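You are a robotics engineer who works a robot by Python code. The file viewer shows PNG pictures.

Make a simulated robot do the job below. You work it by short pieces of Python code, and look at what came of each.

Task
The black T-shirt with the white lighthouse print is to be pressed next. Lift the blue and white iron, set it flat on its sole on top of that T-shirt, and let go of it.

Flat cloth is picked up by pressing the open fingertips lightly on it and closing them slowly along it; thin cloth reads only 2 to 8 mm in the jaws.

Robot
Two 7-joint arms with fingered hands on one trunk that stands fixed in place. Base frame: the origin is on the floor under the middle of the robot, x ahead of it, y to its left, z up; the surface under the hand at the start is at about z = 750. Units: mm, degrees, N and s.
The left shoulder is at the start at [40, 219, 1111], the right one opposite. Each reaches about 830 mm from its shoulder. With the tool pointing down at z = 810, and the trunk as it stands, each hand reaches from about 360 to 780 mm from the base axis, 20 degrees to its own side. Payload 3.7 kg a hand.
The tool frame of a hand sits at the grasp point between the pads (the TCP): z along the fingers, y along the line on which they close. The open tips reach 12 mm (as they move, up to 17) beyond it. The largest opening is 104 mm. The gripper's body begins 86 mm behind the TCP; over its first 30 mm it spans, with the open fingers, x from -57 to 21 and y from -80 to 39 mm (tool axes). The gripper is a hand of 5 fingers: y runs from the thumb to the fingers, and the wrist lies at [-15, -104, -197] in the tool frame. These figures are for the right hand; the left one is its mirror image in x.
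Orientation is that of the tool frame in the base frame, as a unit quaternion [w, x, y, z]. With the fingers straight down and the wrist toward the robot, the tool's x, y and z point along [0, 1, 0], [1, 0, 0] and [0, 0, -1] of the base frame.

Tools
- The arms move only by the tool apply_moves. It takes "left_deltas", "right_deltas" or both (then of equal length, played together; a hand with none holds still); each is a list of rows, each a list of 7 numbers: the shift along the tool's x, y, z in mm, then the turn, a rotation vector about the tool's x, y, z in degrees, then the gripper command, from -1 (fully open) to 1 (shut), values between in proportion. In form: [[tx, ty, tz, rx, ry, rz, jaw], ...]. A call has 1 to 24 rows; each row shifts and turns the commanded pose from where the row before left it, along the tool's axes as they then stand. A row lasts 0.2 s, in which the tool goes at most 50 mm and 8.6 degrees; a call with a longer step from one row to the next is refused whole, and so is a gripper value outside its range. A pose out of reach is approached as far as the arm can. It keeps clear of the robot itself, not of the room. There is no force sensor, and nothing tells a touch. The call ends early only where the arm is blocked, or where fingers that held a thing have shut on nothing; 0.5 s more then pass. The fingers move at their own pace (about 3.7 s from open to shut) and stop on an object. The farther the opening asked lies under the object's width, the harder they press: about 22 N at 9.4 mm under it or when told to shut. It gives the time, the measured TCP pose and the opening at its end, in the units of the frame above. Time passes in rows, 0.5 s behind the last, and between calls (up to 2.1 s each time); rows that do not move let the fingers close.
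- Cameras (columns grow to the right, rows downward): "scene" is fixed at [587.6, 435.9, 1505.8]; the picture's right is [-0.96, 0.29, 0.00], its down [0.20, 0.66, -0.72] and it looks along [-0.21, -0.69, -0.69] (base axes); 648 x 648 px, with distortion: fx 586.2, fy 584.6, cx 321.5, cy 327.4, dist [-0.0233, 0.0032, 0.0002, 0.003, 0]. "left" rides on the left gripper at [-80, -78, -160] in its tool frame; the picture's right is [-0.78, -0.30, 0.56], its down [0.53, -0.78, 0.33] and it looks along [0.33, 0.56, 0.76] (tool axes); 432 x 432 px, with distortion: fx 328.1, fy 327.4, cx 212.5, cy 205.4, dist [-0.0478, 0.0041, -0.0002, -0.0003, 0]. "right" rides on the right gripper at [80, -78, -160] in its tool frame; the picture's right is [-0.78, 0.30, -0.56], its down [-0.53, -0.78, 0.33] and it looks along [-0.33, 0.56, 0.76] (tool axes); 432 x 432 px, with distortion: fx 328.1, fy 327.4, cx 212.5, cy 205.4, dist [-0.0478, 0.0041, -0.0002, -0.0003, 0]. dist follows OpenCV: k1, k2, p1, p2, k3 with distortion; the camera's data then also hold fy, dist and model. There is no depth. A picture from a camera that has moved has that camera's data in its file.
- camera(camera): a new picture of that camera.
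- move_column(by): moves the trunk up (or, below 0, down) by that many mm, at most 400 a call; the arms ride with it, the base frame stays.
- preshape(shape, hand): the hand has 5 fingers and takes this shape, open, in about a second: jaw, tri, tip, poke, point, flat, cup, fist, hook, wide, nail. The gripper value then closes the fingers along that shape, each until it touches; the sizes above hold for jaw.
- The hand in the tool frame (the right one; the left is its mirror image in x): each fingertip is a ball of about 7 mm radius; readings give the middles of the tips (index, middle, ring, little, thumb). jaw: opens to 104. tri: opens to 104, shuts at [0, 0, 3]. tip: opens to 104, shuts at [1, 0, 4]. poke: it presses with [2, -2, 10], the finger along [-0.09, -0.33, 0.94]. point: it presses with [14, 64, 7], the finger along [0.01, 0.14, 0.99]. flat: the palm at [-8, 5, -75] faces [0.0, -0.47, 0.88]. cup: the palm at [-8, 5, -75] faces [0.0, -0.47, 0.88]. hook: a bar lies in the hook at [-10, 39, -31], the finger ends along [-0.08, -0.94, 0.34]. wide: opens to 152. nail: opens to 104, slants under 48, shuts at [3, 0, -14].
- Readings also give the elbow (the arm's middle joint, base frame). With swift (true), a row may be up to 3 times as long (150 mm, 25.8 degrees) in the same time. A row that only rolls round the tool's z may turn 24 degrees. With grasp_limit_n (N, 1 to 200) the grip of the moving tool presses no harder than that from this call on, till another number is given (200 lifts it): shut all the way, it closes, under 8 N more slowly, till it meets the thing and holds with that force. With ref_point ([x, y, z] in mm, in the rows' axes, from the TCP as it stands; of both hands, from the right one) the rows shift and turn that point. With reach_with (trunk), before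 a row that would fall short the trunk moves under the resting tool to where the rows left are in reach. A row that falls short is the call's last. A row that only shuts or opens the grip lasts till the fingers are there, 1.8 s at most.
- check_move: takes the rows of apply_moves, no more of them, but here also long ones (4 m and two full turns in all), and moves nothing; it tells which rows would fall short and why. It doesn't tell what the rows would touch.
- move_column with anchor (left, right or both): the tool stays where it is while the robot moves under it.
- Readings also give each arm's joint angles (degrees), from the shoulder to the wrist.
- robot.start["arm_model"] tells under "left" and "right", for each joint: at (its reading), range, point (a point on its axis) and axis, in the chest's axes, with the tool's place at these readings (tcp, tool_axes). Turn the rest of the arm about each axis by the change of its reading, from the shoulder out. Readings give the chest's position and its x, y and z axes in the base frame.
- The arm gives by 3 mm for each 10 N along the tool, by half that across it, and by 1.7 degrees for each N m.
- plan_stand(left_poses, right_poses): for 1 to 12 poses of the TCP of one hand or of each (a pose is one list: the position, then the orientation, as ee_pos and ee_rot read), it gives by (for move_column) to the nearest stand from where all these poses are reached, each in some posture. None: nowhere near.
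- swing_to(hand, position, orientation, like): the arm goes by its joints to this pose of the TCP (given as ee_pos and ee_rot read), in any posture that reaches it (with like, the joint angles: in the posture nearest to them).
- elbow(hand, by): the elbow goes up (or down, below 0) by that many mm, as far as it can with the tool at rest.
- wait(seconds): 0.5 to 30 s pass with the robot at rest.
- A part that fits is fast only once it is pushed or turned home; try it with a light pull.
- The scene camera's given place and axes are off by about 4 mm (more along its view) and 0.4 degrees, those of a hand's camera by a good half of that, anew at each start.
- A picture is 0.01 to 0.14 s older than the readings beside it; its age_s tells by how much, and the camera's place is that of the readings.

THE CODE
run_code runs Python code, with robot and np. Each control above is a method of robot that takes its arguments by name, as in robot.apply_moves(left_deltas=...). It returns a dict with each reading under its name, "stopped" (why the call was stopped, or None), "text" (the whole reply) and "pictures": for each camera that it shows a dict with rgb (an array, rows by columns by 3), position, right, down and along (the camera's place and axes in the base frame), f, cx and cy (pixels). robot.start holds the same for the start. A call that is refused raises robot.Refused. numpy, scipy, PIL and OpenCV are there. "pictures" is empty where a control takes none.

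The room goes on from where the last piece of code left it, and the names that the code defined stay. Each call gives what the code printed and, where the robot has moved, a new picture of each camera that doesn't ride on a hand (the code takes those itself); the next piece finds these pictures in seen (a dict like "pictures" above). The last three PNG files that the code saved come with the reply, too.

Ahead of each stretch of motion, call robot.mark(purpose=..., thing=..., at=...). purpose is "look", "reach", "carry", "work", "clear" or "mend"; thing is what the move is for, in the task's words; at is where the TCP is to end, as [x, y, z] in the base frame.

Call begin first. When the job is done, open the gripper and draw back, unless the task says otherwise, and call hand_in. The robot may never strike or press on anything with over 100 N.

Request:
begin()

```text
The code runs in /workdir/runs/start0.
time_s: 0.0
left_ee_pos: [425.8, 20.1, 1084.7]
left_ee_rot: [0.0, 0.706, 0.708, 0.0]
left_opening: 103.7
left_shape: jaw
left_fingertips: [[-6.2, 57.9, 3.4], [11.2, 58.3, 4.1], [27.6, 59.5, 0.3], [43.6, 56.9, -18.9], [0.4, -59.3, 2.3]]
left_joint angles: [118.8, 23.7, -87.1, 111.8, -97.2, 92.3, -92.2]
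left_elbow: [304.6, 329.0, 1255.9]
right_ee_pos: [358.0, -336.3, 1038.4]
right_ee_rot: [0.0, 0.706, 0.708, 0.0]
right_opening: 103.7
right_shape: jaw
right_fingertips: [[5.8, 57.9, 3.5], [-11.1, 58.8, 4.3], [-28.0, 58.7, 0.5], [-42.7, 56.7, -19.1], [-0.2, -58.9, 2.3]]
right_joint angles: [26.8, 105.8, -4.5, 133.1, -88.5, 68.4, -136.4]
right_elbow: [17.6, -524.4, 1195.8]
trunk travel left (down, up): [-349.0, 123.0]
chest position: [1.3, -2.5, 1111.5]
chest axes: [[1.0, 0.0, -0.0008], [0.0, 1.0, 0.0015], [0.0008, -0.0015, 1.0]]
at 0 s; pictures: scene
```

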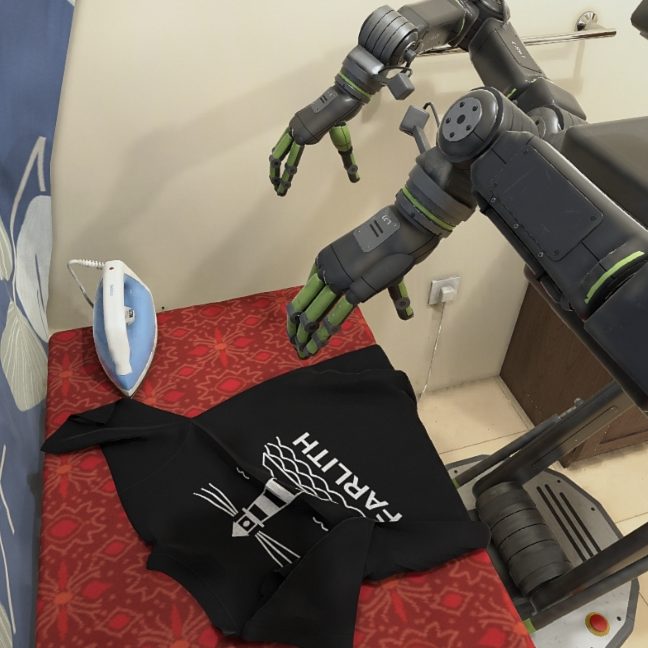

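```python
from PIL import Image
import cv2
print(robot.start.keys())
print(robot.start['arm_model'])
P={}
for c in ['scene','left','right']:
    r=robot.camera(camera=c)
    p=r['pictures'][c]; P[c]=p
    print(c,{k:v for k,v in p.items() if k!='rgb'})
im=Image.fromarray(P['scene']['rgb'])
im.crop((40,230,220,420)).resize((900,950),Image.BICUBIC).save('a.png')
Image.fromarray(P['left']['rgb']).resize((864,864),Image.BICUBIC).save('l.png')
Image.fromarray(P['right']['rgb']).resize((864,864),Image.BICUBIC).save('r.png')
```

```text
dict_keys(['stopped', 'text', 'time_s', 'left_ee_pos', 'left_ee_rot', 'left_opening', 'left_shape', 'left_fingertips', 'left_joint angles', 'left_elbow', 'right_ee_pos', 'right_ee_rot', 'right_opening', 'right_shape', 'right_fingertips', 'right_joint angles', 'right_elbow', 'trunk travel left (down, up)', 'chest position', 'chest axes', 'pictures', 'arm_model'])
{'left': {'at': [118.75, 23.72, -87.15, 111.77, -97.19, 92.32, -92.15], 'range': [[-66.0, 170.0], [-23.0, 147.0], [-147.0, 147.0], [2.0, 144.0], [-164.0, 164.0], [-115.0, 115.0], [-172.0, 172.0]], 'point': [[39.1, 152.2, 0.4], [39.1, 220.8, 0.3], [115.5, 259.1, 42.2], [300.2, 330.3, 144.8], [318.2, 237.5, 160.2], [319.6, 38.7, 171.7], [352.7, 38.6, 127.8]], 'axis': [[0.0, -1.0, 0.0015], [-0.4817, 0.0013, 0.8763], [-0.8023, -0.4029, -0.4404], [0.4987, -0.0468, -0.8655], [-0.0071, 0.9983, -0.0581], [0.7975, 0.0407, 0.6019], [-0.6024, 0.0016, 0.7982]], 'slides': [False, False, False, False, False, False, False], 'tcp': [424.2, 23.2, -25.4], 'tool_axes': [[-0.0016, 1.0, -0.0032], [1.0, 0.0016, 0.0008], [0.0008, -0.0032, -1.0]]}, 'right': {'at': [26.77, 105.85, -4.51, 133.11, -88.52, 68.44, -136.43], 'range': [[-66.0, 170.0], [-23.0, 147.0], [-147.0, 147.0], [2.0, 144.0], [-164.0, 164.0], [-115.0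, 115.0], [-172.0, 172.0]], 'point': [[39.1, -149.0, 0.8], [39.1, -217.5, 0.9], [27.4, -309.0, 24.3], [18.5, -523.0, 86.3], [100.4, -477.1, 105.6], [251.5, -349.3, 127.8], [284.6, -349.4, 83.9]], 'axis': [[0.0, -1.0, 0.0015], [-0.8925, -0.0007, -0.4511], [-0.1232, -0.9616, 0.2451], [-0.3625, 0.2735, 0.891], [0.7586, 0.642, 0.1115], [-0.5507, 0.7231, -0.417], [0.6027, -0.0012, -0.7979]], 'slides': [False, False, False, False, False, False, False], 'tcp': [356.1, -334.7, -69.4], 'tool_axes': [[-0.001, 1.0, -0.0022], [1.0, 0.001, 0.0011], [0.0011, -0.0022, -1.0]]}}
scene {'position': array([ 587.6,  435.9, 1505.8]), 'right': array([-0.9578,  0.2875,  0.    ]), 'down': array([ 0.1982,  0.6602, -0.7245]), 'along': array([-0.2083, -0.6939, -0.6893]), 'f': 586.2, 'cx': 321.5, 'cy': 327.4, 'fy': 584.6, 'dist': array([-0.0233,  0.0032,  0.0002,  0.003 ,  0.    ]), 'model': 'radial', 'age_s': 0.055}
left {'position': array([ 347.5,  -60.3, 1244.3]), 'right': array([-0.2941, -0.7772, -0.5564]), 'down': array([-0.7787,  0.5323, -0.332 ]), 'along': array([ 0.5542,  0.3356, -0.7618]), 'f': 328.1, 'cx': 212.5, 'cy': 205.4, 'fy': 327.4, 'dist': array([-0.0478,  0.0041, -0.0002, -0.0003,  0.    ]), 'model': 'radial', 'age_s': 0.039}
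right {'position': array([ 279.4, -257.2, 1198.2]), 'right': array([ 0.2963, -0.7764,  0.5563]), 'down': array([-0.7771, -0.5345, -0.3322]), 'along': array([ 0.5553, -0.3338, -0.7616]), 'f': 328.1, 'cx': 212.5, 'cy': 205.4, 'fy': 327.4, 'dist': array([-0.0478,  0.0041, -0.0002, -0.0003,  0.    ]), 'model': 'radial', 'age_s': 0.054}
at 0 s; pictures: a.png, l.png, r.png
```

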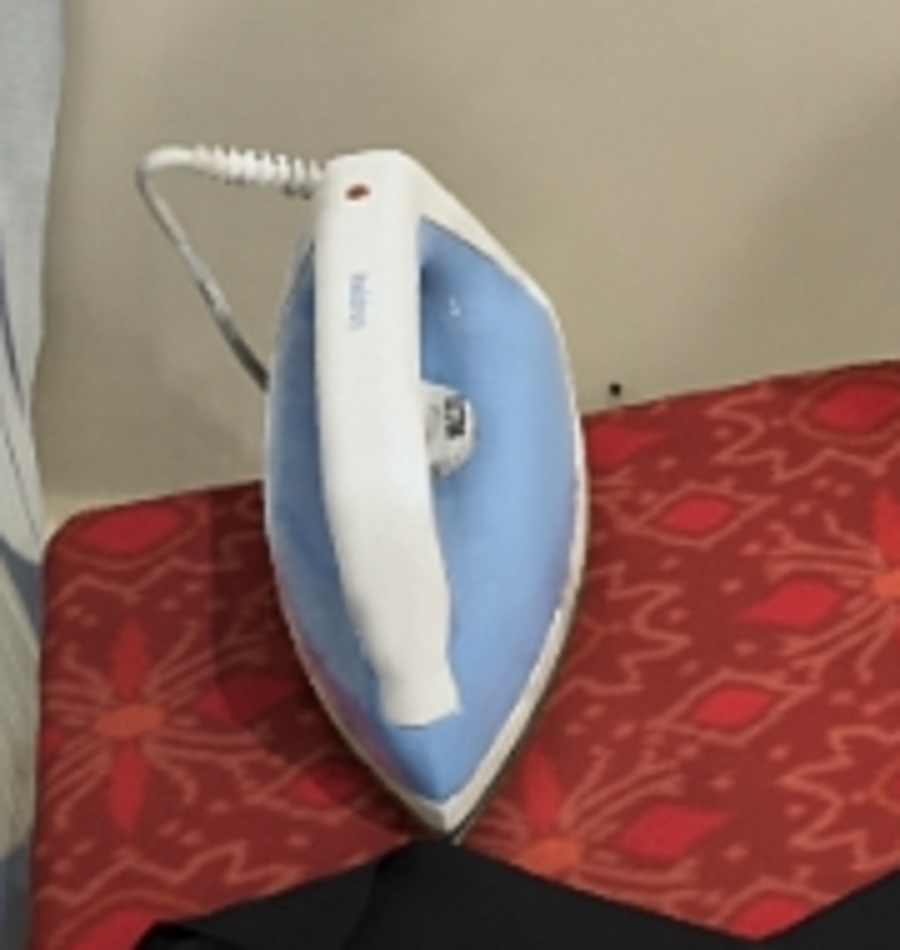

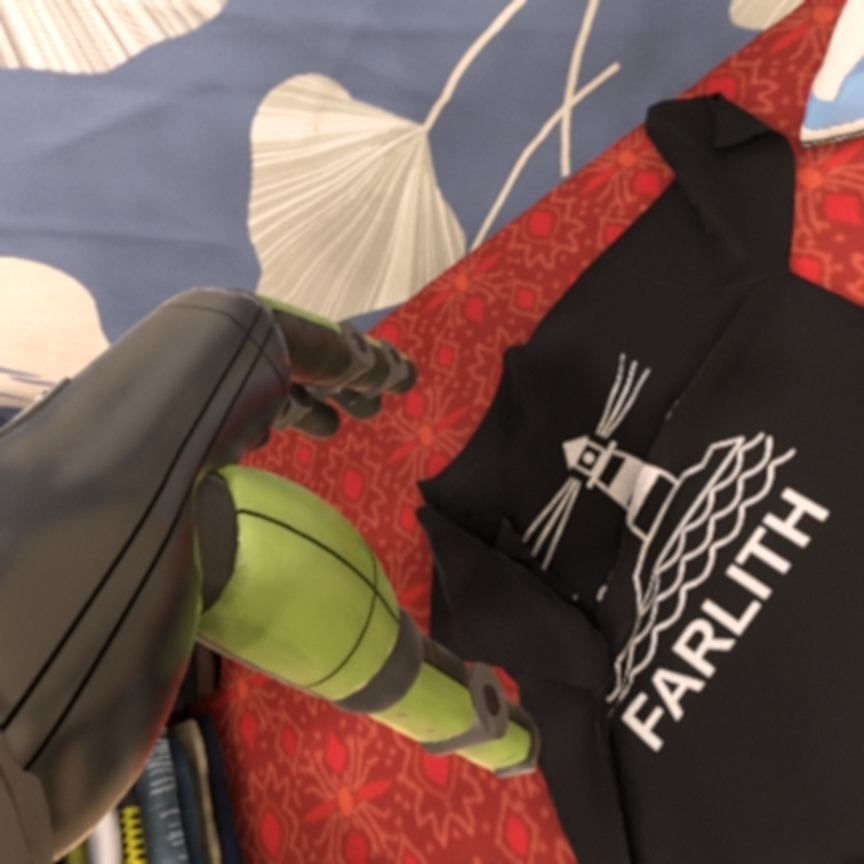

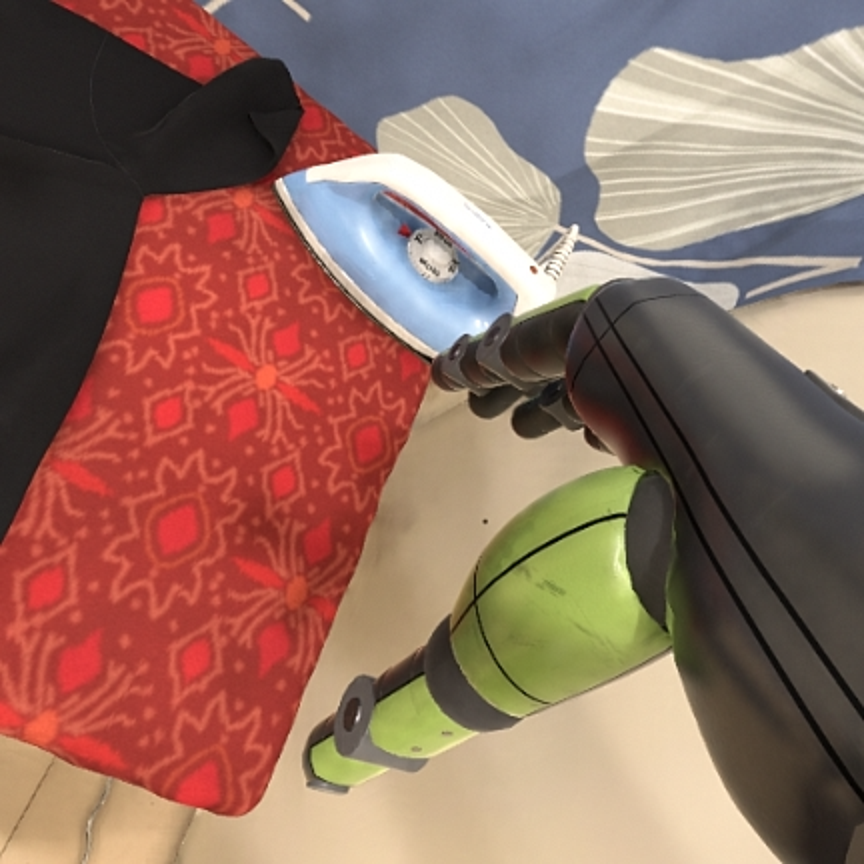

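```python
from scipy.spatial.transform import Rotation as Rot
from PIL import ImageDraw
def KD(p): return np.array([[p['f'],0,p['cx']],[0,p['fy'],p['cy']],[0,0,1.]]), np.array(p['dist'],float)
def ray(p,uv):
    K,D=KD(p)
    n=cv2.undistortPoints(np.array([[uv]],float),K,D)[0,0]
    d=n[0]*np.array(p['right'])+n[1]*np.array(p['down'])+np.array(p['along'])
    return np.array(p['position'],float), d/np.linalg.norm(d)
def onz(p,uv,z):
    o,d=ray(p,uv); return o+d*(z-o[2])/d[2]
def proj(p,X):
    K,D=KD(p); X=np.atleast_2d(np.array(X,float))-p['position']
    C=np.stack([X@p['right'],X@p['down'],X@p['along']],1)
    return cv2.projectPoints(C,np.zeros(3),np.zeros(3),K,D)[0][:,0]
def tri(*obs):
    A=np.zeros((3,3));b=np.zeros(3);rs=[]
    for p,uv in obs:
        o,d=ray(p,uv);M=np.eye(3)-np.outer(d,d);A+=M;b+=M@o;rs.append((o,M))
    X=np.linalg.solve(A,b)
    return X.round(1),[round(float(np.linalg.norm(M@(X-o))),1) for o,M in rs]
def zoom(p,box,s,name,pts=None,step=10):
    x0,y0,x1,y1=box
    im=Image.fromarray(p['rgb']).crop(box).resize(((x1-x0)*s,(y1-y0)*s),Image.BICUBIC)
    d=ImageDraw.Draw(im)
    for x in range((x0//step+1)*step,x1,step):
        X=(x-x0+.5)*s; d.line([X,0,X,8],fill='yellow'); d.text((X-8,10),str(x),fill='yellow')
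    for y in range((y0//step+1)*step,y1,step):
        Y=(y-y0+.5)*s; d.line([0,Y,8,Y],fill='yellow'); d.text((10,Y-5),str(y),fill='yellow')
    if pts is not None:
        for u,v in proj(p,pts):
            X=(u-x0+.5)*s;Y=(v-y0+.5)*s; d.ellipse([X-3,Y-3,X+3,Y+3],outline='lime')
    im.save(name)
zoom(P['right'],(125,60,305,200),6,'r.png')
zoom(P['scene'],(55,245,185,410),6,'a.png')
zoom(P['left'],(352,0,432,100),8,'l.png')
```

```text
at 0 s; pictures: r.png, a.png, l.png
```

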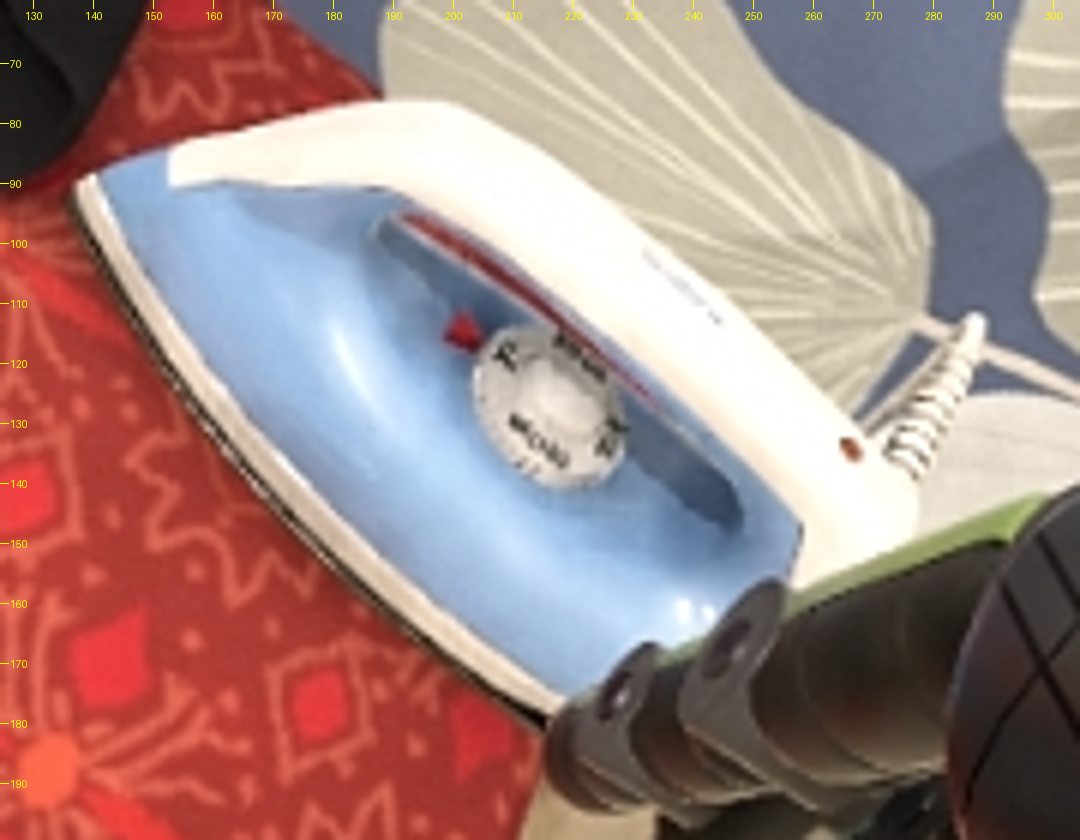

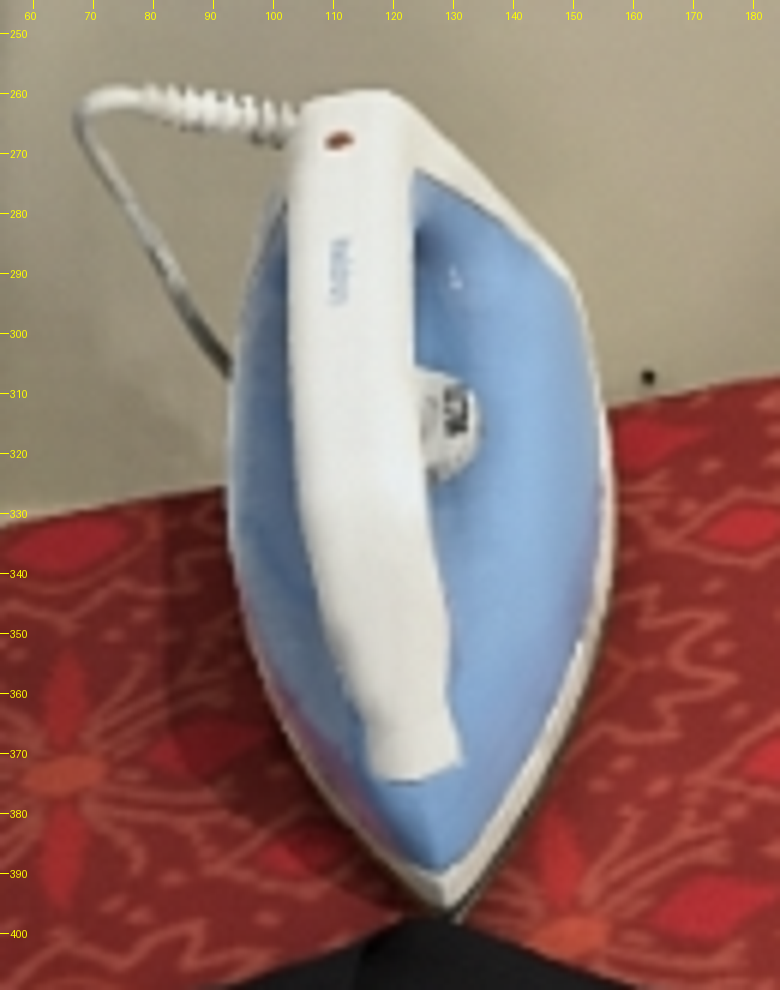

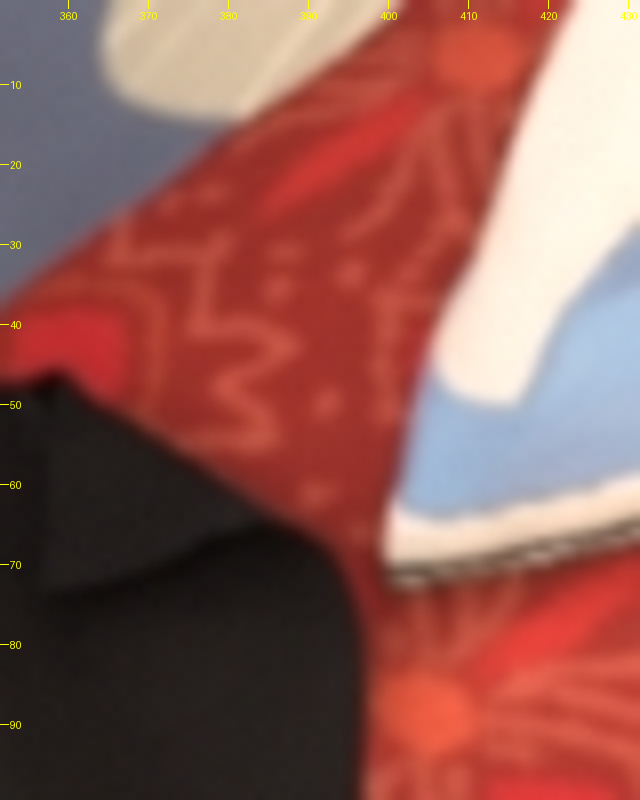

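```python
S,R_,L=P['scene'],P['right'],P['left']
print('lamp',tri((S,(110.8,267.8)),(R_,(266.3,134.3))))
print('label back',tri((S,(111,284.5)),(R_,(244.5,113))))
print('label front',tri((S,(110.5,295.3)),(R_,(231.5,101.5))))
print('nose blue',tri((S,(127.5,390)),(R_,(140.3,88.3)),(L,(401,62))))
print('nose white bottom',tri((S,(128.5,396)),(R_,(137,90.5)),(L,(399.5,70))))
print('white corner',tri((S,(131,371.5)),(R_,(152.8,90.7)),(L,(416,50))))
print('blue corner rear',tri((S,(123.5,272.5)),(R_,(258,147))))
print('flower',tri((S,(149.7,400.5)),(R_,(132.3,187.5)),(L,(405,89))))
print('cord end',tri((S,(72,261)),(R_,(287,113))))
print('wall dot',tri((S,(162.3,307.3)),(R_,(242.5,260.3))))
print('dial',tri((S,(123,314)),(R_,(216,126))))
for uv in [(50,334),(156,312),(355,300),(40,640),(530,640)]: print(uv,onz(S,uv,750).round())
for uv in [(122,407),(215,182),(0,368),(188,76),(100,3)]: print(uv,onz(R_,uv,750).round())
def top(p,z,xr=(200,900),yr=(-600,450),s=1):
    xs=np.arange(xr[1],xr[0],-1/s);ys=np.arange(yr[1],yr[0],-1/s)
    Y,X=np.meshgrid(ys,xs);W=np.stack([X.ravel(),Y.ravel(),np.full(X.size,z)],1)
    uv=proj(p,W).astype(np.float32).reshape(*X.shape,2)
    im=Image.fromarray(cv2.remap(p['rgb'],uv[...,0],uv[...,1],cv2.INTER_CUBIC))
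    d=ImageDraw.Draw(im)
    for x in range(int(np.ceil(xr[0]/50)*50),xr[1],50):
        d.text((0,(xr[1]-x)*s-5),str(x),fill='yellow')
        for y in range(int(np.ceil(yr[0]/50)*50),yr[1],50):
            u,v=(yr[1]-y)*s,(xr[1]-x)*s; d.line([u-2,v,u+2,v],fill='cyan');d.line([u,v-2,u,v+2],fill='cyan')
    for y in range(int(np.ceil(yr[0]/50)*50),yr[1],50): d.text(((yr[1]-y)*s-8,0),str(y),fill='yellow')
    return im
def gam(p,g=0.55):
    q=dict(p);q['rgb']=(255*(p['rgb']/255.)**g).astype(np.uint8);return q
top(gam(S),750).save('a.png');top(gam(L),750).save('l.png');top(gam(R_),750).save('r.png')
```

```text
lamp (array([ 706.9, -449.3,  872.2]), [4.1, 4.1])
label back (array([ 707.4, -396.1,  876.4]), [4.0, 4.0])
label front (array([ 709.3, -368.1,  875.8]), [3.9, 3.9])
nose blue (array([ 710. , -241.4,  776.5]), [4.8, 4.8, 1.5])
nose white bottom (array([ 710.7, -237.9,  764.5]), [5.8, 3.0, 3.2])
white corner (array([ 698.4, -259.7,  798.1]), [5.0, 2.6, 2.6])
blue corner rear (array([ 688.3, -451.1,  855.8]), [4.5, 4.5])
flower (array([ 683.7, -297.9,  654.6]), [21.3, 76.5, 71.9])
cord end (array([ 769. , -467.1,  888.4]), [3.6, 3.6])
wall dot (array([ 647.9, -660.1,  583.3]), [6.3, 6.3])
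dial (array([ 700.3, -378.2,  822.8]), [4.0, 4.0])
(50, 334) [ 849. -453.  750.]
(156, 312) [ 653. -458.  750.]
(355, 300) [ 274. -381.  750.]
(40, 640) [844. 103. 750.]
(530, 640) [277. 271. 750.]
(122, 407) [ 272. -437.  750.]
(215, 182) [ 654. -441.  750.]
(0, 368) [ 265. -288.  750.]
(188, 76) [ 842. -299.  750.]
(100, 3) [846. -91. 750.]
at 0 s; pictures: a.png, l.png, r.png
```

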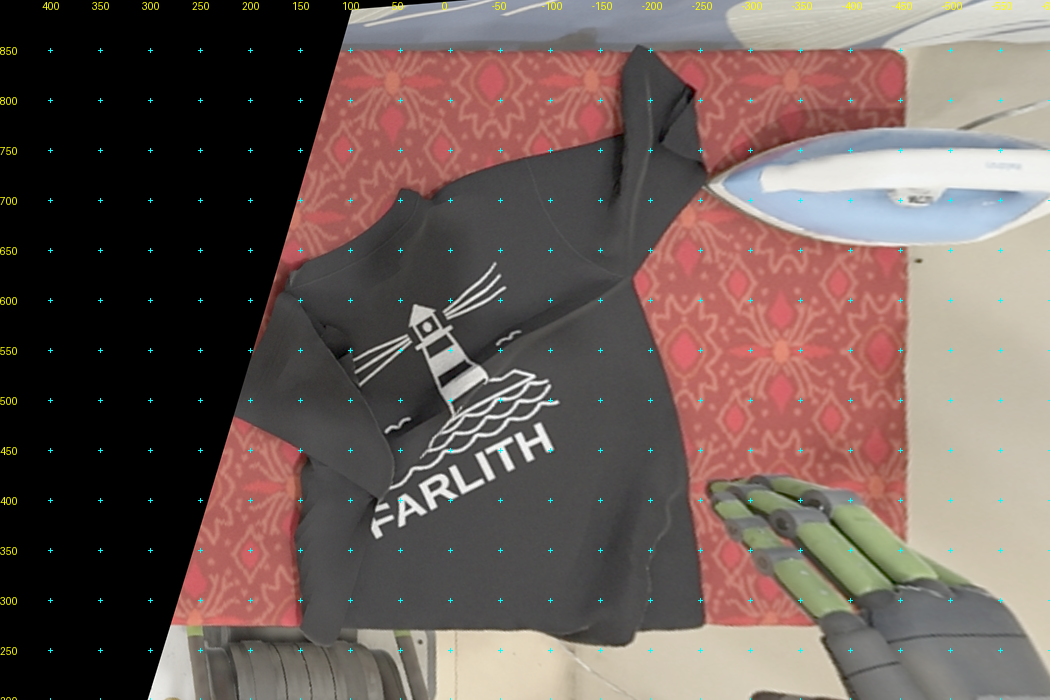

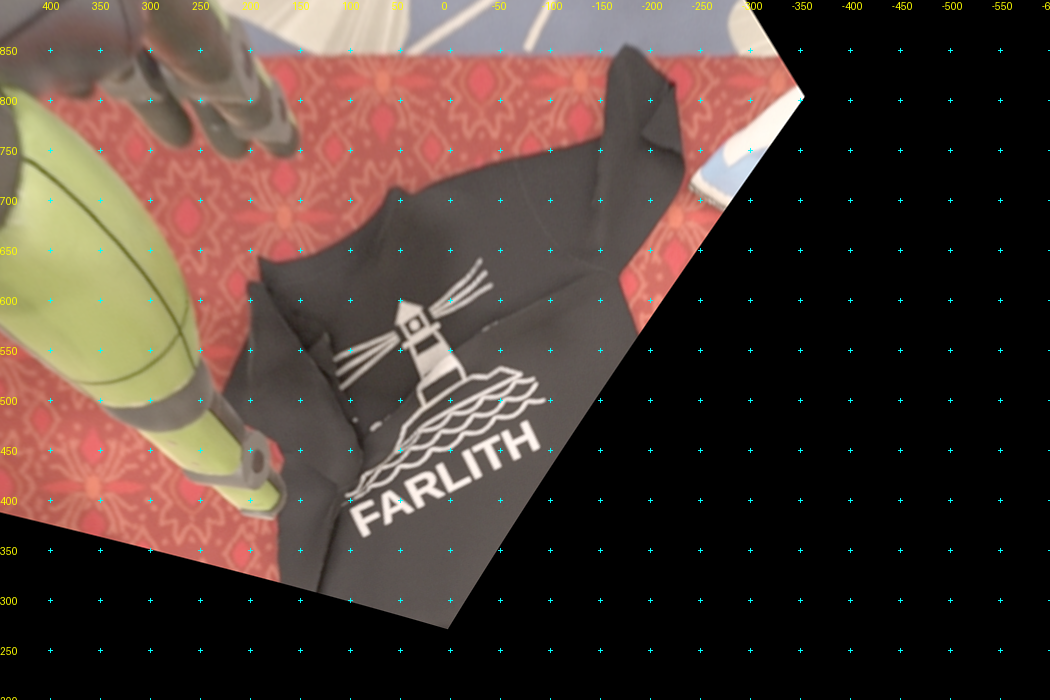

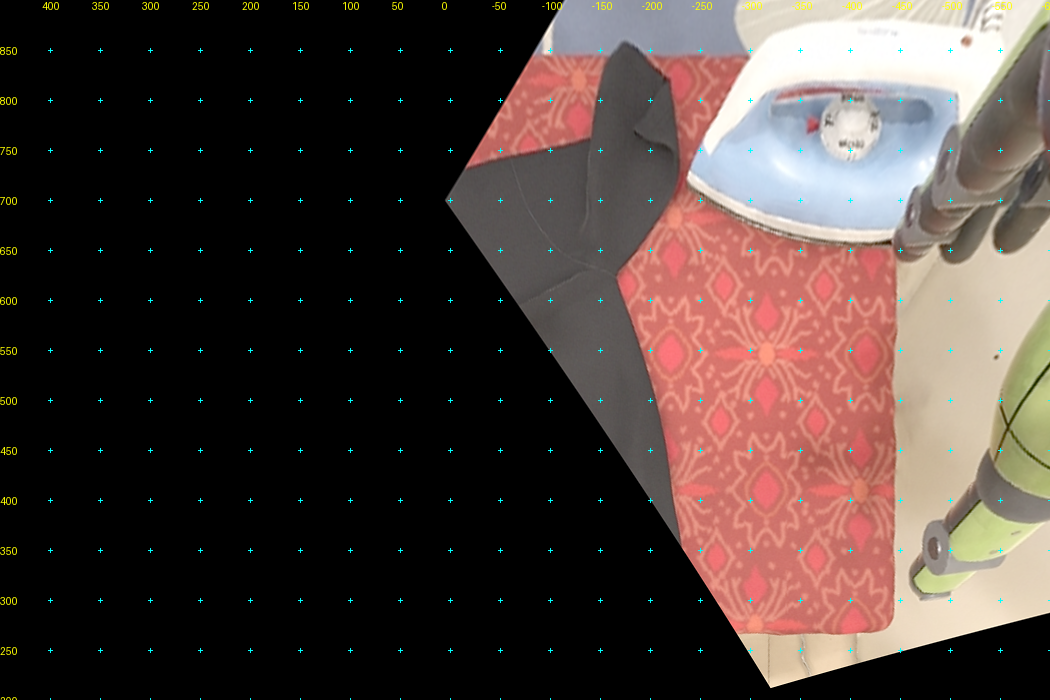

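```python
from scipy.optimize import least_squares
def patch(p,c,z,h):
    xs=np.arange(c[0]+h,c[0]-h-.1,-1.);ys=np.arange(c[1]+h,c[1]-h-.1,-1.)
    Y,X=np.meshgrid(ys,xs);W=np.stack([X.ravel(),Y.ravel(),np.full(X.size,z)],1)
    uv=proj(p,W).astype(np.float32).reshape(*X.shape,2)
    n=p['rgb'].shape[0]
    if uv.min()<0 or uv.max()>n-1: return None
    return cv2.remap(p['rgb'],uv[...,0],uv[...,1],cv2.INTER_CUBIC)
def red(a):
    a=a.astype(float);return ((a[...,0]>1.45*a[...,1])&(a[...,0]>70)).mean()
M=[]
for nm,q in (('left',L),('right',R_)):
  for x in range(300,840,25):
    for y in range(-430,300,25):
        t=patch(q,(x,y),750,18)
        if t is None or red(t)<.98: continue
        s=patch(S,(x+2,y-13),750,30)
        if s is None: continue
        g=lambda a:cv2.GaussianBlur(a.astype(np.float32),(0,0),1.0)
        c=cv2.matchTemplate(g(s),g(t),cv2.TM_CCOEFF_NORMED)
        i,j=np.unravel_index(c.argmax(),c.shape)
        if c.max()<.85 or min(i,j)==0 or max(i,j)==24: continue
        di=.5*(c[i-1,j]-c[i+1,j])/(c[i-1,j]-2*c[i,j]+c[i+1,j]);dj=.5*(c[i,j-1]-c[i,j+1])/(c[i,j-1]-2*c[i,j]+c[i,j+1])
        Xs=(x+2-(i+di-12),y-13-(j+dj-12),750)
        M.append((nm,proj(q,(x,y,750))[0],proj(S,Xs)[0],(x,y),np.round(np.array(Xs[:2])-(x,y),1)))
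print(len(M),sum(m[0]=='left' for m in M))
def adj(p,v):
    q=dict(p);Rm=Rot.from_rotvec(np.radians(v[3:6])).as_matrix()
    q['position']=p['position']+v[:3]
    for k in('right','down','along'):q[k]=Rm@p[k]
    return q
extra=[((110.8,267.8),(266.3,134.3)),((162.3,307.3),(242.5,260.3)),((123.5,272.5),(258,147)),((111,284.5),(244.5,113))]
def res(v):
    s=adj(S,v[:6]);c={'left':adj(L,v[6:12]),'right':adj(R_,v[12:18])};z=750+v[18]
    r=[]
    for nm,a,b,_,_ in M: r+=list((onz(c[nm],a,z)-onz(s,b,z))[:2]/1.0)
    for a,b in extra:
        o1,d1=ray(s,a);o2,d2=ray(c['right'],b);n=np.cross(d1,d2);r.append((o1-o2)@n/np.linalg.norm(n)/1.)
    r+=list(v[:3]/3.5)+list(v[3:6]/.3)+list(v[6:9]/2)+list(v[9:12]/.2)+list(v[12:15]/2)+list(v[15:18]/.2)+[v[18]/5]
    return np.array(r)
sol=least_squares(res,np.zeros(19),loss='soft_l1');v=sol.x
print(v.round(2),np.abs(sol.fun[:2*len(M)]).mean())
S2,L2,R2=adj(S,v[:6]),adj(L,v[6:12]),adj(R_,v[12:18]);ZT=750+v[18]
print('lamp',tri((S2,(110.8,267.8)),(R2,(266.3,134.3))))
print('label back',tri((S2,(111,284.5)),(R2,(244.5,113))))
print('label front',tri((S2,(110.5,295.3)),(R2,(231.5,101.5))))
print('nose blue',tri((S2,(127.5,390)),(R2,(140.3,88.3)),(L2,(401,62))))
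print('nose white bottom',tri((S2,(128.5,396)),(R2,(137,90.5)),(L2,(399.5,70))))
print('white corner',tri((S2,(131,371.5)),(R2,(152.8,90.7)),(L2,(416,50))))
print('blue corner rear',tri((S2,(123.5,272.5)),(R2,(258,147))))
print('dial WOOL',tri((S2,(130.5,313)),(R2,(214,133))))
for uv in [(102.5,290),(123.5,290),(103,310),(123.5,310),(105,330),(125.5,330)]: print(uv,onz(S2,uv,865).round(1))
for uv in [(136,92),(146,112),(160,132),(176,149),(195,167),(215,181)]: print('sole',onz(R2,uv,ZT).round(1))
def onx(p,uv,x):
    o,d=ray(p,uv); return o+d*(x-o[0])/d[0]
for uv in [(170,80),(190,76),(200,77),(215,85),(230,96),(245,110),(265,128)]: print('top sil',onx(R2,uv,716).round(1))
for uv in [(190,91),(205,100),(220,112),(235,125),(248,137)]: print('white/blue near',onx(R2,uv,688).round(1))
for uv in [(192,95),(205,103),(220,115),(235,128),(247,141)]: print('under near',onx(R2,uv,690).round(1))
zoom(gam(S,.45),(100,330,520,640),2,'a.png',step=20)
zoom(S,(380,260,520,480),5,'l.png')
```

```text
123 44
[-0.42  0.3   1.08  0.49  0.11 -0.2  -1.99  0.21  0.93  0.02  0.1  -0.11
  2.43 -0.31 -2.37 -0.09  0.13  0.11  2.45] 0.1273053417004777
lamp (array([ 703.7, -445.7,  869. ]), [0.1, 0.1])
label back (array([ 704.5, -393.2,  872.8]), [0.1, 0.1])
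label front (array([ 706.6, -365.4,  872.1]), [0.2, 0.2])
nose blue (array([ 708.8, -240.9,  772. ]), [0.2, 2.0, 2.2])
nose white bottom (array([ 709.6, -237.4,  759.8]), [0.7, 0.2, 0.6])
white corner (array([ 697. , -259.1,  793.9]), [0.2, 0.3, 0.4])
blue corner rear (array([ 685.3, -447.5,  852.5]), [0.3, 0.3])
dial WOOL (array([ 685.6, -378.8,  814.9]), [0.0, 0.0])
(102.5, 290) [ 720.5 -392.7  865. ]
(123.5, 290) [ 686.2 -382.4  865. ]
(103, 310) [ 721.3 -340.3  865. ]
(123.5, 310) [ 689.1 -330.6  865. ]
(105, 330) [ 719.8 -290.9  865. ]
(125.5, 330) [ 688.7 -281.6  865. ]
sole [ 712.2 -237.3  752.4]
sole [ 688.3 -270.1  752.4]
sole [ 670.1 -308.2  752.4]
sole [ 660.2 -347.1  752.4]
sole [ 652.3 -392.7  752.4]
sole [ 653.2 -438.8  752.4]
top sil [ 716.  -271.3  818.8]
top sil [ 716.  -291.9  851. ]
top sil [ 716.  -304.7  861.9]
top sil [ 716.  -330.2  868.6]
top sil [ 716.  -359.5  871.1]
top sil [ 716.  -393.5  869.2]
top sil [ 716.  -440.3  867.6]
white/blue near [ 688.  -303.8  851. ]
white/blue near [ 688.  -330.1  855.9]
white/blue near [ 688.  -360.2  856.2]
white/blue near [ 688.  -392.8  855. ]
white/blue near [ 688.  -423.2  852.8]
under near [ 690.  -310.4  845.5]
under near [ 690.  -333.6  849.5]
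under near [ 690.  -364.3  849.8]
under near [ 690.  -397.4  848.5]
under near [ 690.  -428.7  843.1]
at 0 s; pictures: a.png, l.png
```

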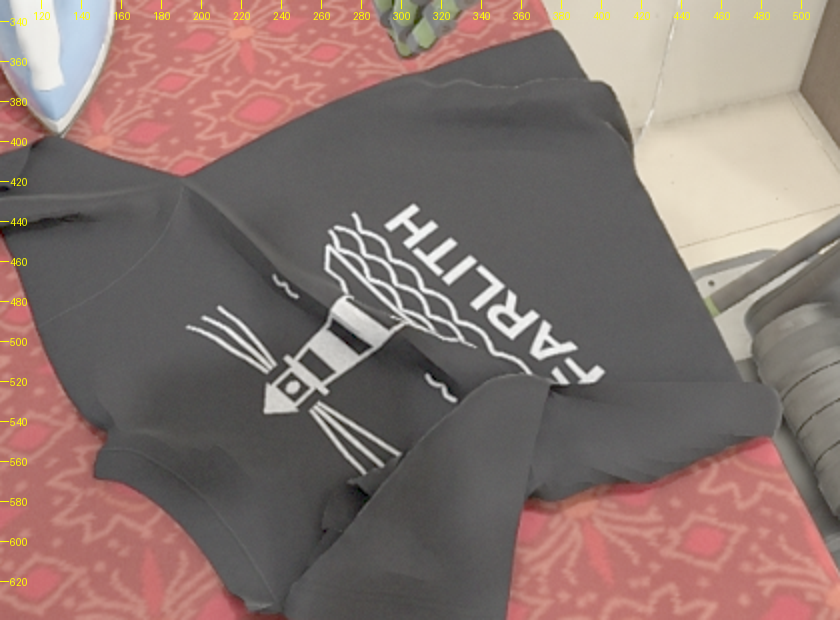

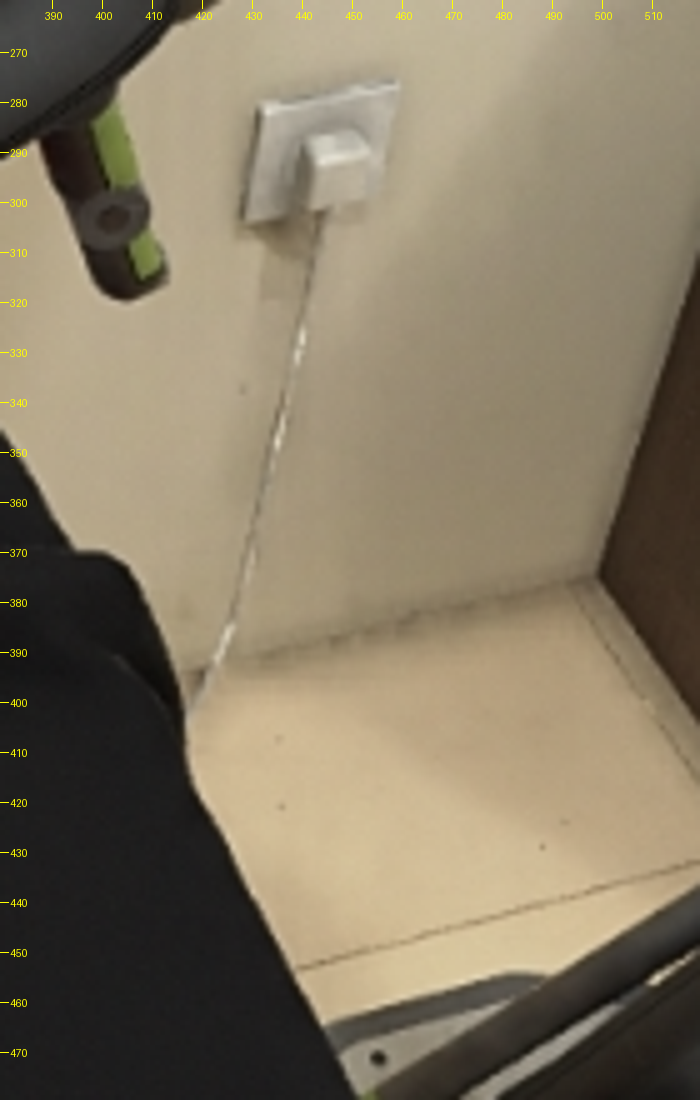

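```python
def hz(c,h=14):
    best=[]
    for z in np.arange(745,790,.5):
        a=patch(S2,c,z,h);b=patch(L2,c,z,h)
        if a is None or b is None: continue
        a=cv2.GaussianBlur(a.mean(2),(0,0),1);b=cv2.GaussianBlur(b.mean(2),(0,0),1)
        best.append((round(np.corrcoef(a.ravel(),b.ravel())[0,1],3),z))
    return max(best) if best else None
for c in [(455,-65),(440,-30),(420,10),(400,50),(385,85),(500,-60),(480,-20),(460,20),(430,60),(520,5),(575,35),(600,-20)]: print(c,hz(c))
def Rq(q): return Rot.from_quat([q[1],q[2],q[3],q[0]])
def qR(R):
    q=R.as_quat();return [q[3],q[0],q[1],q[2]]
DOWN=Rot.from_matrix(np.array([[0,1,0],[1,0,0],[0,0,-1.]]).T)
def ori(yaw,tilt=0): return Rot.from_euler('z',yaw,degrees=True)*Rot.from_euler('y',-tilt,degrees=True)*DOWN
def rows(p0,R0,wps):
    out=[];p=np.array(p0,float);R=R0
    for q,Q,j in wps:
        q=np.array(q,float)
        out.append([*map(float,R.inv().apply(q-p)),*map(float,np.degrees((R.inv()*Q).as_rotvec())),float(j)]);p,R=q,Q
    return out
st=robot.start
p0,R0=np.array(st['right_ee_pos']),Rq(st['right_ee_rot'])
for tilt in (0,5,10):
    G=(705.5,-370,855);
    w=[((700,-370,930),ori(-1.6,tilt),-.5),(G,ori(-1.6,tilt),-.5),((705.5,-370,915),ori(-1.6,tilt),-.5),((428,-80,905),ori(20,tilt),-.5),((428,-80,857),ori(20,tilt),-.5)]
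    print(tilt,robot.check_move(right_deltas=rows(p0,R0,w))['text'])
    print(robot.plan_stand(right_poses=[[*map(float,a),*map(float,qR(b))] for a,b,_ in w])['text'])
```

```text
(455, -65) (np.float64(0.983), np.float64(756.5))
(440, -30) (np.float64(0.983), np.float64(756.5))
(420, 10) (np.float64(0.988), np.float64(756.5))
(400, 50) (np.float64(0.964), np.float64(759.0))
(385, 85) (np.float64(0.68), np.float64(759.0))
(500, -60) (np.float64(0.965), np.float64(756.5))
(480, -20) (np.float64(0.963), np.float64(756.5))
(460, 20) (np.float64(0.709), np.float64(757.0))
(430, 60) (np.float64(0.652), np.float64(757.5))
(520, 5) (np.float64(0.709), np.float64(778.0))
(575, 35) (np.float64(0.974), np.float64(756.5))
(600, -20) (np.float64(0.874), np.float64(757.5))
0 every row is in reach
right fingertips at the last pose, as now bent (base frame): [[480.0, -55.0, 856.0], [487.0, -71.0, 855.0], [493.0, -87.0, 859.0], [496.0, -101.0, 878.0], [372.0, -101.0, 857.0]]
by: None
5 every row is in reach
right fingertips at the last pose, as now bent (base frame): [[480.0, -55.0, 861.0], [487.0, -71.0, 860.0], [492.0, -87.0, 864.0], [494.0, -102.0, 883.0], [372.0, -100.0, 852.0]]
by: 0.0
10 every row is in reach
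right fingertips at the last pose, as now bent (base frame): [[480.0, -55.0, 866.0], [487.0, -71.0, 865.0], [492.0, -87.0, 869.0], [492.0, -103.0, 888.0], [373.0, -100.0, 847.0]]
by: 0.0
at 0 s; pictures: scene
```

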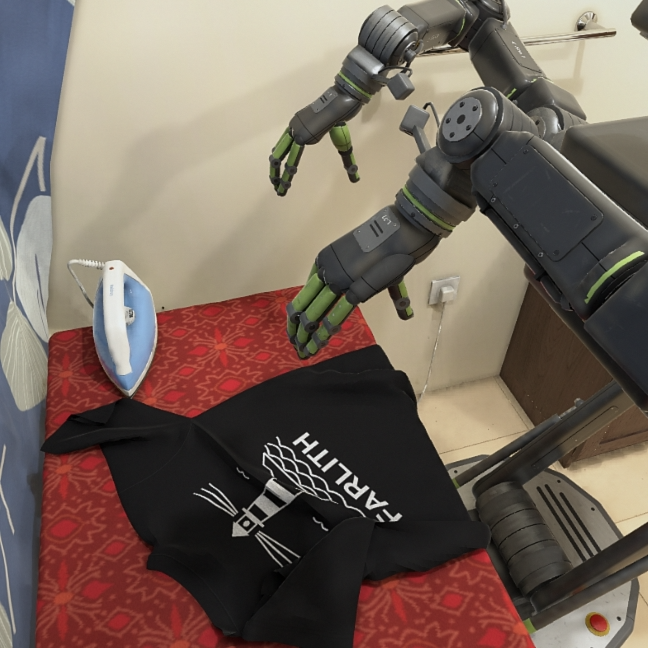

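```python
from scipy.spatial.transform import Slerp
def ease(n):
    t=np.arange(1,n+1)/n;return .5-.5*np.cos(np.pi*t)
RG=ori(-1.6,5);G=np.array([705,-370,855.])
pre=G-RG.apply([0,0,70])
sl=Slerp([0,1],Rot.concatenate([R0,RG]))
w=[]
c1=np.array([640,-366,1000.])
for s in ease(15):
    w.append(((1-s)**2*p0+2*s*(1-s)*c1+s*s*pre,sl(s),-1+.55*s))
rw=rows(p0,R0,w);print(max(np.linalg.norm(r[:3]) for r in rw))
robot.mark(purpose='reach',thing='blue and white iron',at=G.tolist())
r=robot.apply_moves(right_deltas=rw);print(r['text'])
cp,cR=pre,RG
Ra=robot.camera(camera='right')['pictures']['right'];Sa=robot.camera(camera='scene')['pictures']['scene']
pts=[(703.7,-445.7,869),(704.5,-393.2,872.8),(706.6,-365.4,872.1),(697,-259.1,793.9),(709.6,-237.4,759.8),(685.3,-447.5,852.5)]
zoom(Ra,(0,0,432,432),2,'r.png',pts,20)
zoom(Sa,(30,130,290,410),3,'a.png',None,20)
```

```text
42.44543956212355
time_s: 3.6
left_ee_pos: [426.1, 20.1, 1084.8]
left_ee_rot: [-0.001, 0.706, 0.708, 0.0]
left_opening: 103.7
left_shape: jaw
left_fingertips: [[-6.2, 57.9, 3.4], [11.2, 58.3, 4.1], [27.6, 59.5, 0.3], [43.6, 56.9, -18.9], [0.4, -59.3, 2.3]]
left_joint angles: [118.9, 23.6, -87.0, 111.9, -97.0, 92.5, -92.0]
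left_elbow: [302.3, 328.3, 1258.4]
right_ee_pos: [697.9, -373.6, 926.5]
right_ee_rot: [0.032, 0.716, 0.696, 0.03]
right_opening: 78.0
right_shape: jaw
right_fingertips: [[5.3, 45.4, 4.1], [-11.2, 45.5, 4.0], [-26.9, 46.0, 0.0], [-42.4, 42.9, -13.1], [0.0, -45.8, 2.5]]
right_joint angles: [-66.1, 146.4, 32.5, 55.9, -54.6, 27.8, -169.0]
right_elbow: [293.7, -384.7, 1205.1]
right joints allow a turn about the tool's z of: [0.0, 0.0]
trunk travel left (down, up): [-349.0, 123.0]
chest position: [3.7, -2.0, 1110.4]
chest axes: [[1.0, 0.0, -0.0025], [0.0, 1.0, 0.0012], [0.0025, -0.0012, 1.0]]
at 4 s; pictures: scene, r.png, a.png
```

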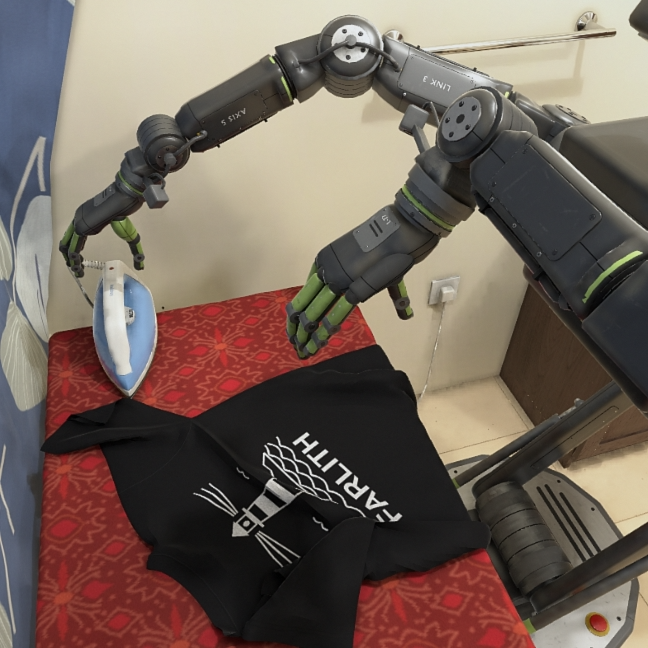

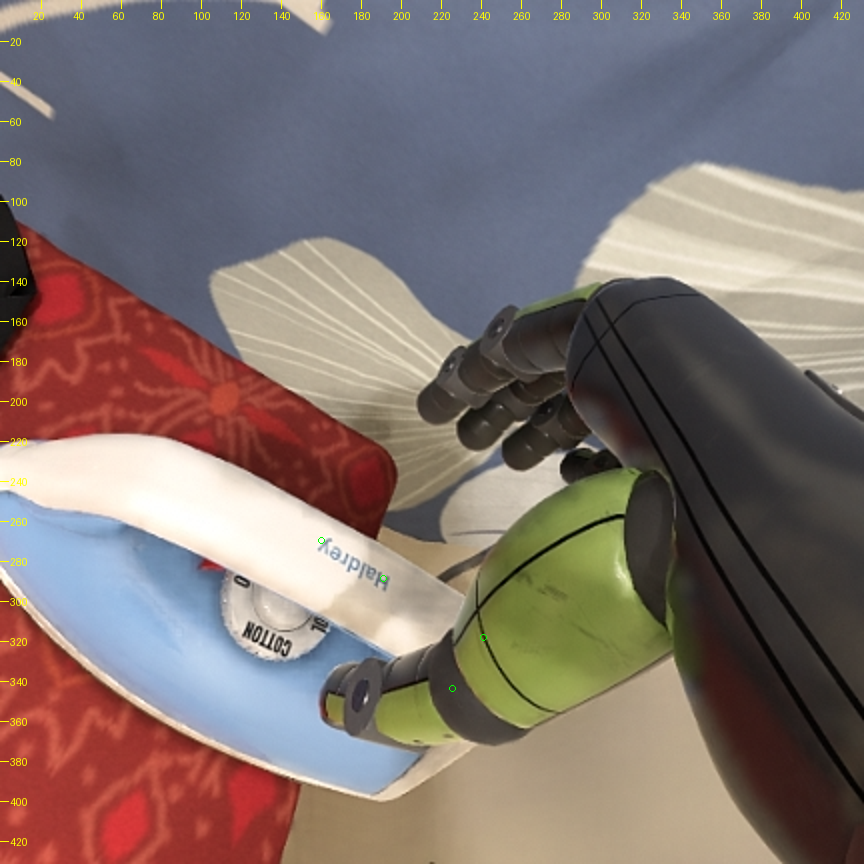

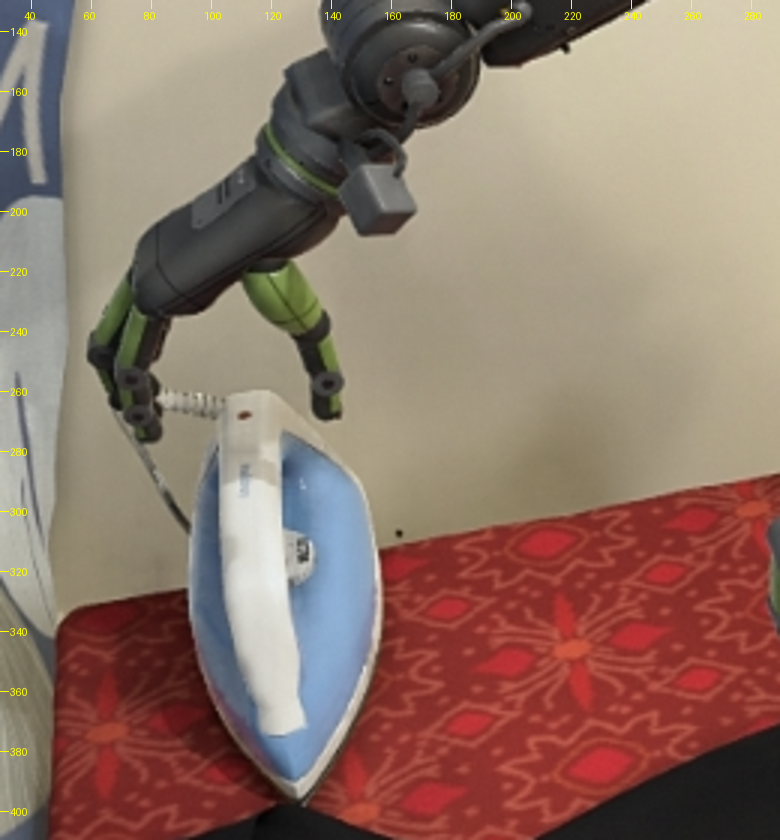

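```python
w=[(G,RG,-.45),(G+[0,0,60],RG,-.45),((428,-80,905),ori(20,5),-.45),((428,-80,857),ori(20,5),-.45)]
print(robot.check_move(right_deltas=rows(cp,cR,w))['text'])
am=robot.start['arm_model']['right']
def fk(q,rd):
    Rm=np.eye(3);t=np.zeros(3);pts=[]
    for i in range(7):
        a=np.array(am['axis'][i]);a/=np.linalg.norm(a);c=np.array(am['point'][i])
        pts.append(Rm@c+t)
        Ri=Rot.from_rotvec(a*np.radians(q[i]-am['at'][i])).as_matrix()
        t=Rm@(c-Ri@c)+t;Rm=Rm@Ri
    C=np.array(rd['chest axes']).T;c0=np.array(rd['chest position'])
    return C@(Rm@np.array(am['tcp'])+t)+c0,Rot.from_matrix(C@Rm@np.array(am['tool_axes']).T),[C@p+c0 for p in pts]
q=np.array(r['right_joint angles']);print(fk(q,r)[0],fk(q,r)[2][3])
lo,hi=np.array(am['range']).T
def ik(p,R,q0,ez=None):
    def f(q):
        a,b,pts=fk(q,r)
        e=[*(a-p),*(3*np.degrees((b*R.inv()).as_rotvec())),*(.003*(q-q0))]
        if ez is not None:e.append(.3*(pts[3][2]-ez))
        return e
    s=least_squares(f,q0);return s.x,np.linalg.norm(s.fun[:6]),fk(s.x,r)[2][3]
for nm,p in(('pre',pre),('G',G)):
    qq=ik(p,RG,q)[0];z0=fk(qq,r)[2][3][2]
    for dz in [0,3,6,10,20,30,50,70,90,120,150,180,210]:
        qq,e,el=ik(p,RG,qq,z0-dz);print(nm,qq.round(),round(e,1),el.round())
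```

```text
right hand would fall short: row 1, 2 (row 1: joint 1, 2 at its end (1 is at the shoulder); short by 70.0 mm and 0.0 degrees; another posture of the arm reaches the last pose; with reach_with the robot looks for a place from which the rows are in reach)
right fingertips at the last pose, as now bent (base frame): [[468.0, -60.0, 859.0], [474.0, -76.0, 859.0], [480.0, -90.0, 863.0], [481.0, -106.0, 876.0], [385.0, -96.0, 852.0]]
[ 697.7918045  -371.91742758  927.0707979 ] [ 296.81268827 -386.12901134 1204.54988012]
pre [ -67.  147.   33.   56.  -54.   28. -169.] 0.0 [ 298. -385. 1203.]
pre [ -67.  146.   35.   56.  -57.   28. -168.] 0.0 [ 297. -388. 1200.]
pre [ -68.  145.   37.   56.  -60.   29. -167.] 0.0 [ 296. -391. 1197.]
pre [ -69.  144.   40.   56.  -63.   30. -166.] 0.0 [ 295. -394. 1193.]
pre [ -71.  142.   46.   56.  -70.   33. -164.] 0.0 [ 293. -402. 1183.]
pre [ -73.  141.   53.   56.  -76.   35. -162.] 0.0 [ 291. -408. 1173.]
pre [ -78.  138.   65.   56.  -86.   40. -161.] 0.0 [ 289. -417. 1153.]
pre [ -84.  137.   77.   56.  -94.   45. -161.] 0.0 [ 287. -422. 1133.]
pre [ -89.  137.   89.   56. -102.   49. -162.] 0.0 [ 287. -423. 1113.]
pre [ -98.  137.  108.   56. -112.   56. -164.] 0.0 [ 288. -420. 1083.]
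pre [-106.  140.  126.   56. -123.   62. -168.] 0.0 [ 291. -409. 1053.]
pre [-112.  146.  146.   56. -136.   69. -174.] 0.0 [ 298. -387. 1023.]
pre [-117.  157.  173.   56. -157.   76. -186.] 0.0 [ 313. -339.  993.]
G [ -76.  148.   35.   51.  -54.   22. -171.] 0.0 [ 314. -378. 1159.]
G [ -77.  147.   37.   51.  -57.   23. -169.] 0.0 [ 313. -381. 1156.]
G [ -78.  147.   39.   51.  -60.   24. -168.] 0.0 [ 312. -384. 1153.]
G [ -79.  146.   42.   51.  -64.   25. -166.] 0.0 [ 310. -387. 1149.]
G [ -81.  144.   50.   51.  -72.   28. -164.] 0.0 [ 307. -395. 1139.]
G [ -84.  142.   57.   51.  -79.   30. -162.] 0.0 [ 304. -400. 1129.]
G [ -89.  140.   70.   51.  -90.   35. -162.] 0.0 [ 299. -408. 1109.]
G [ -94.  139.   83.   51.  -99.   40. -162.] 0.0 [ 295. -412. 1089.]
G [-100.  139.   96.   51. -107.   44. -164.] 0.0 [ 293. -412. 1069.]
G [-108.  141.  116.   51. -118.   51. -167.] 0.0 [ 291. -405. 1039.]
G [-115.  145.  136.   51. -131.   57. -173.] 0.0 [ 292. -389. 1009.]
G [-121.  153.  160.   51. -147.   64. -182.] 0.0 [ 298. -356.  979.]
G [-123.  166.  189.   52. -169.   69. -195.] 1.9 [ 311. -300.  960.]
at 4 s; pictures: scene
```

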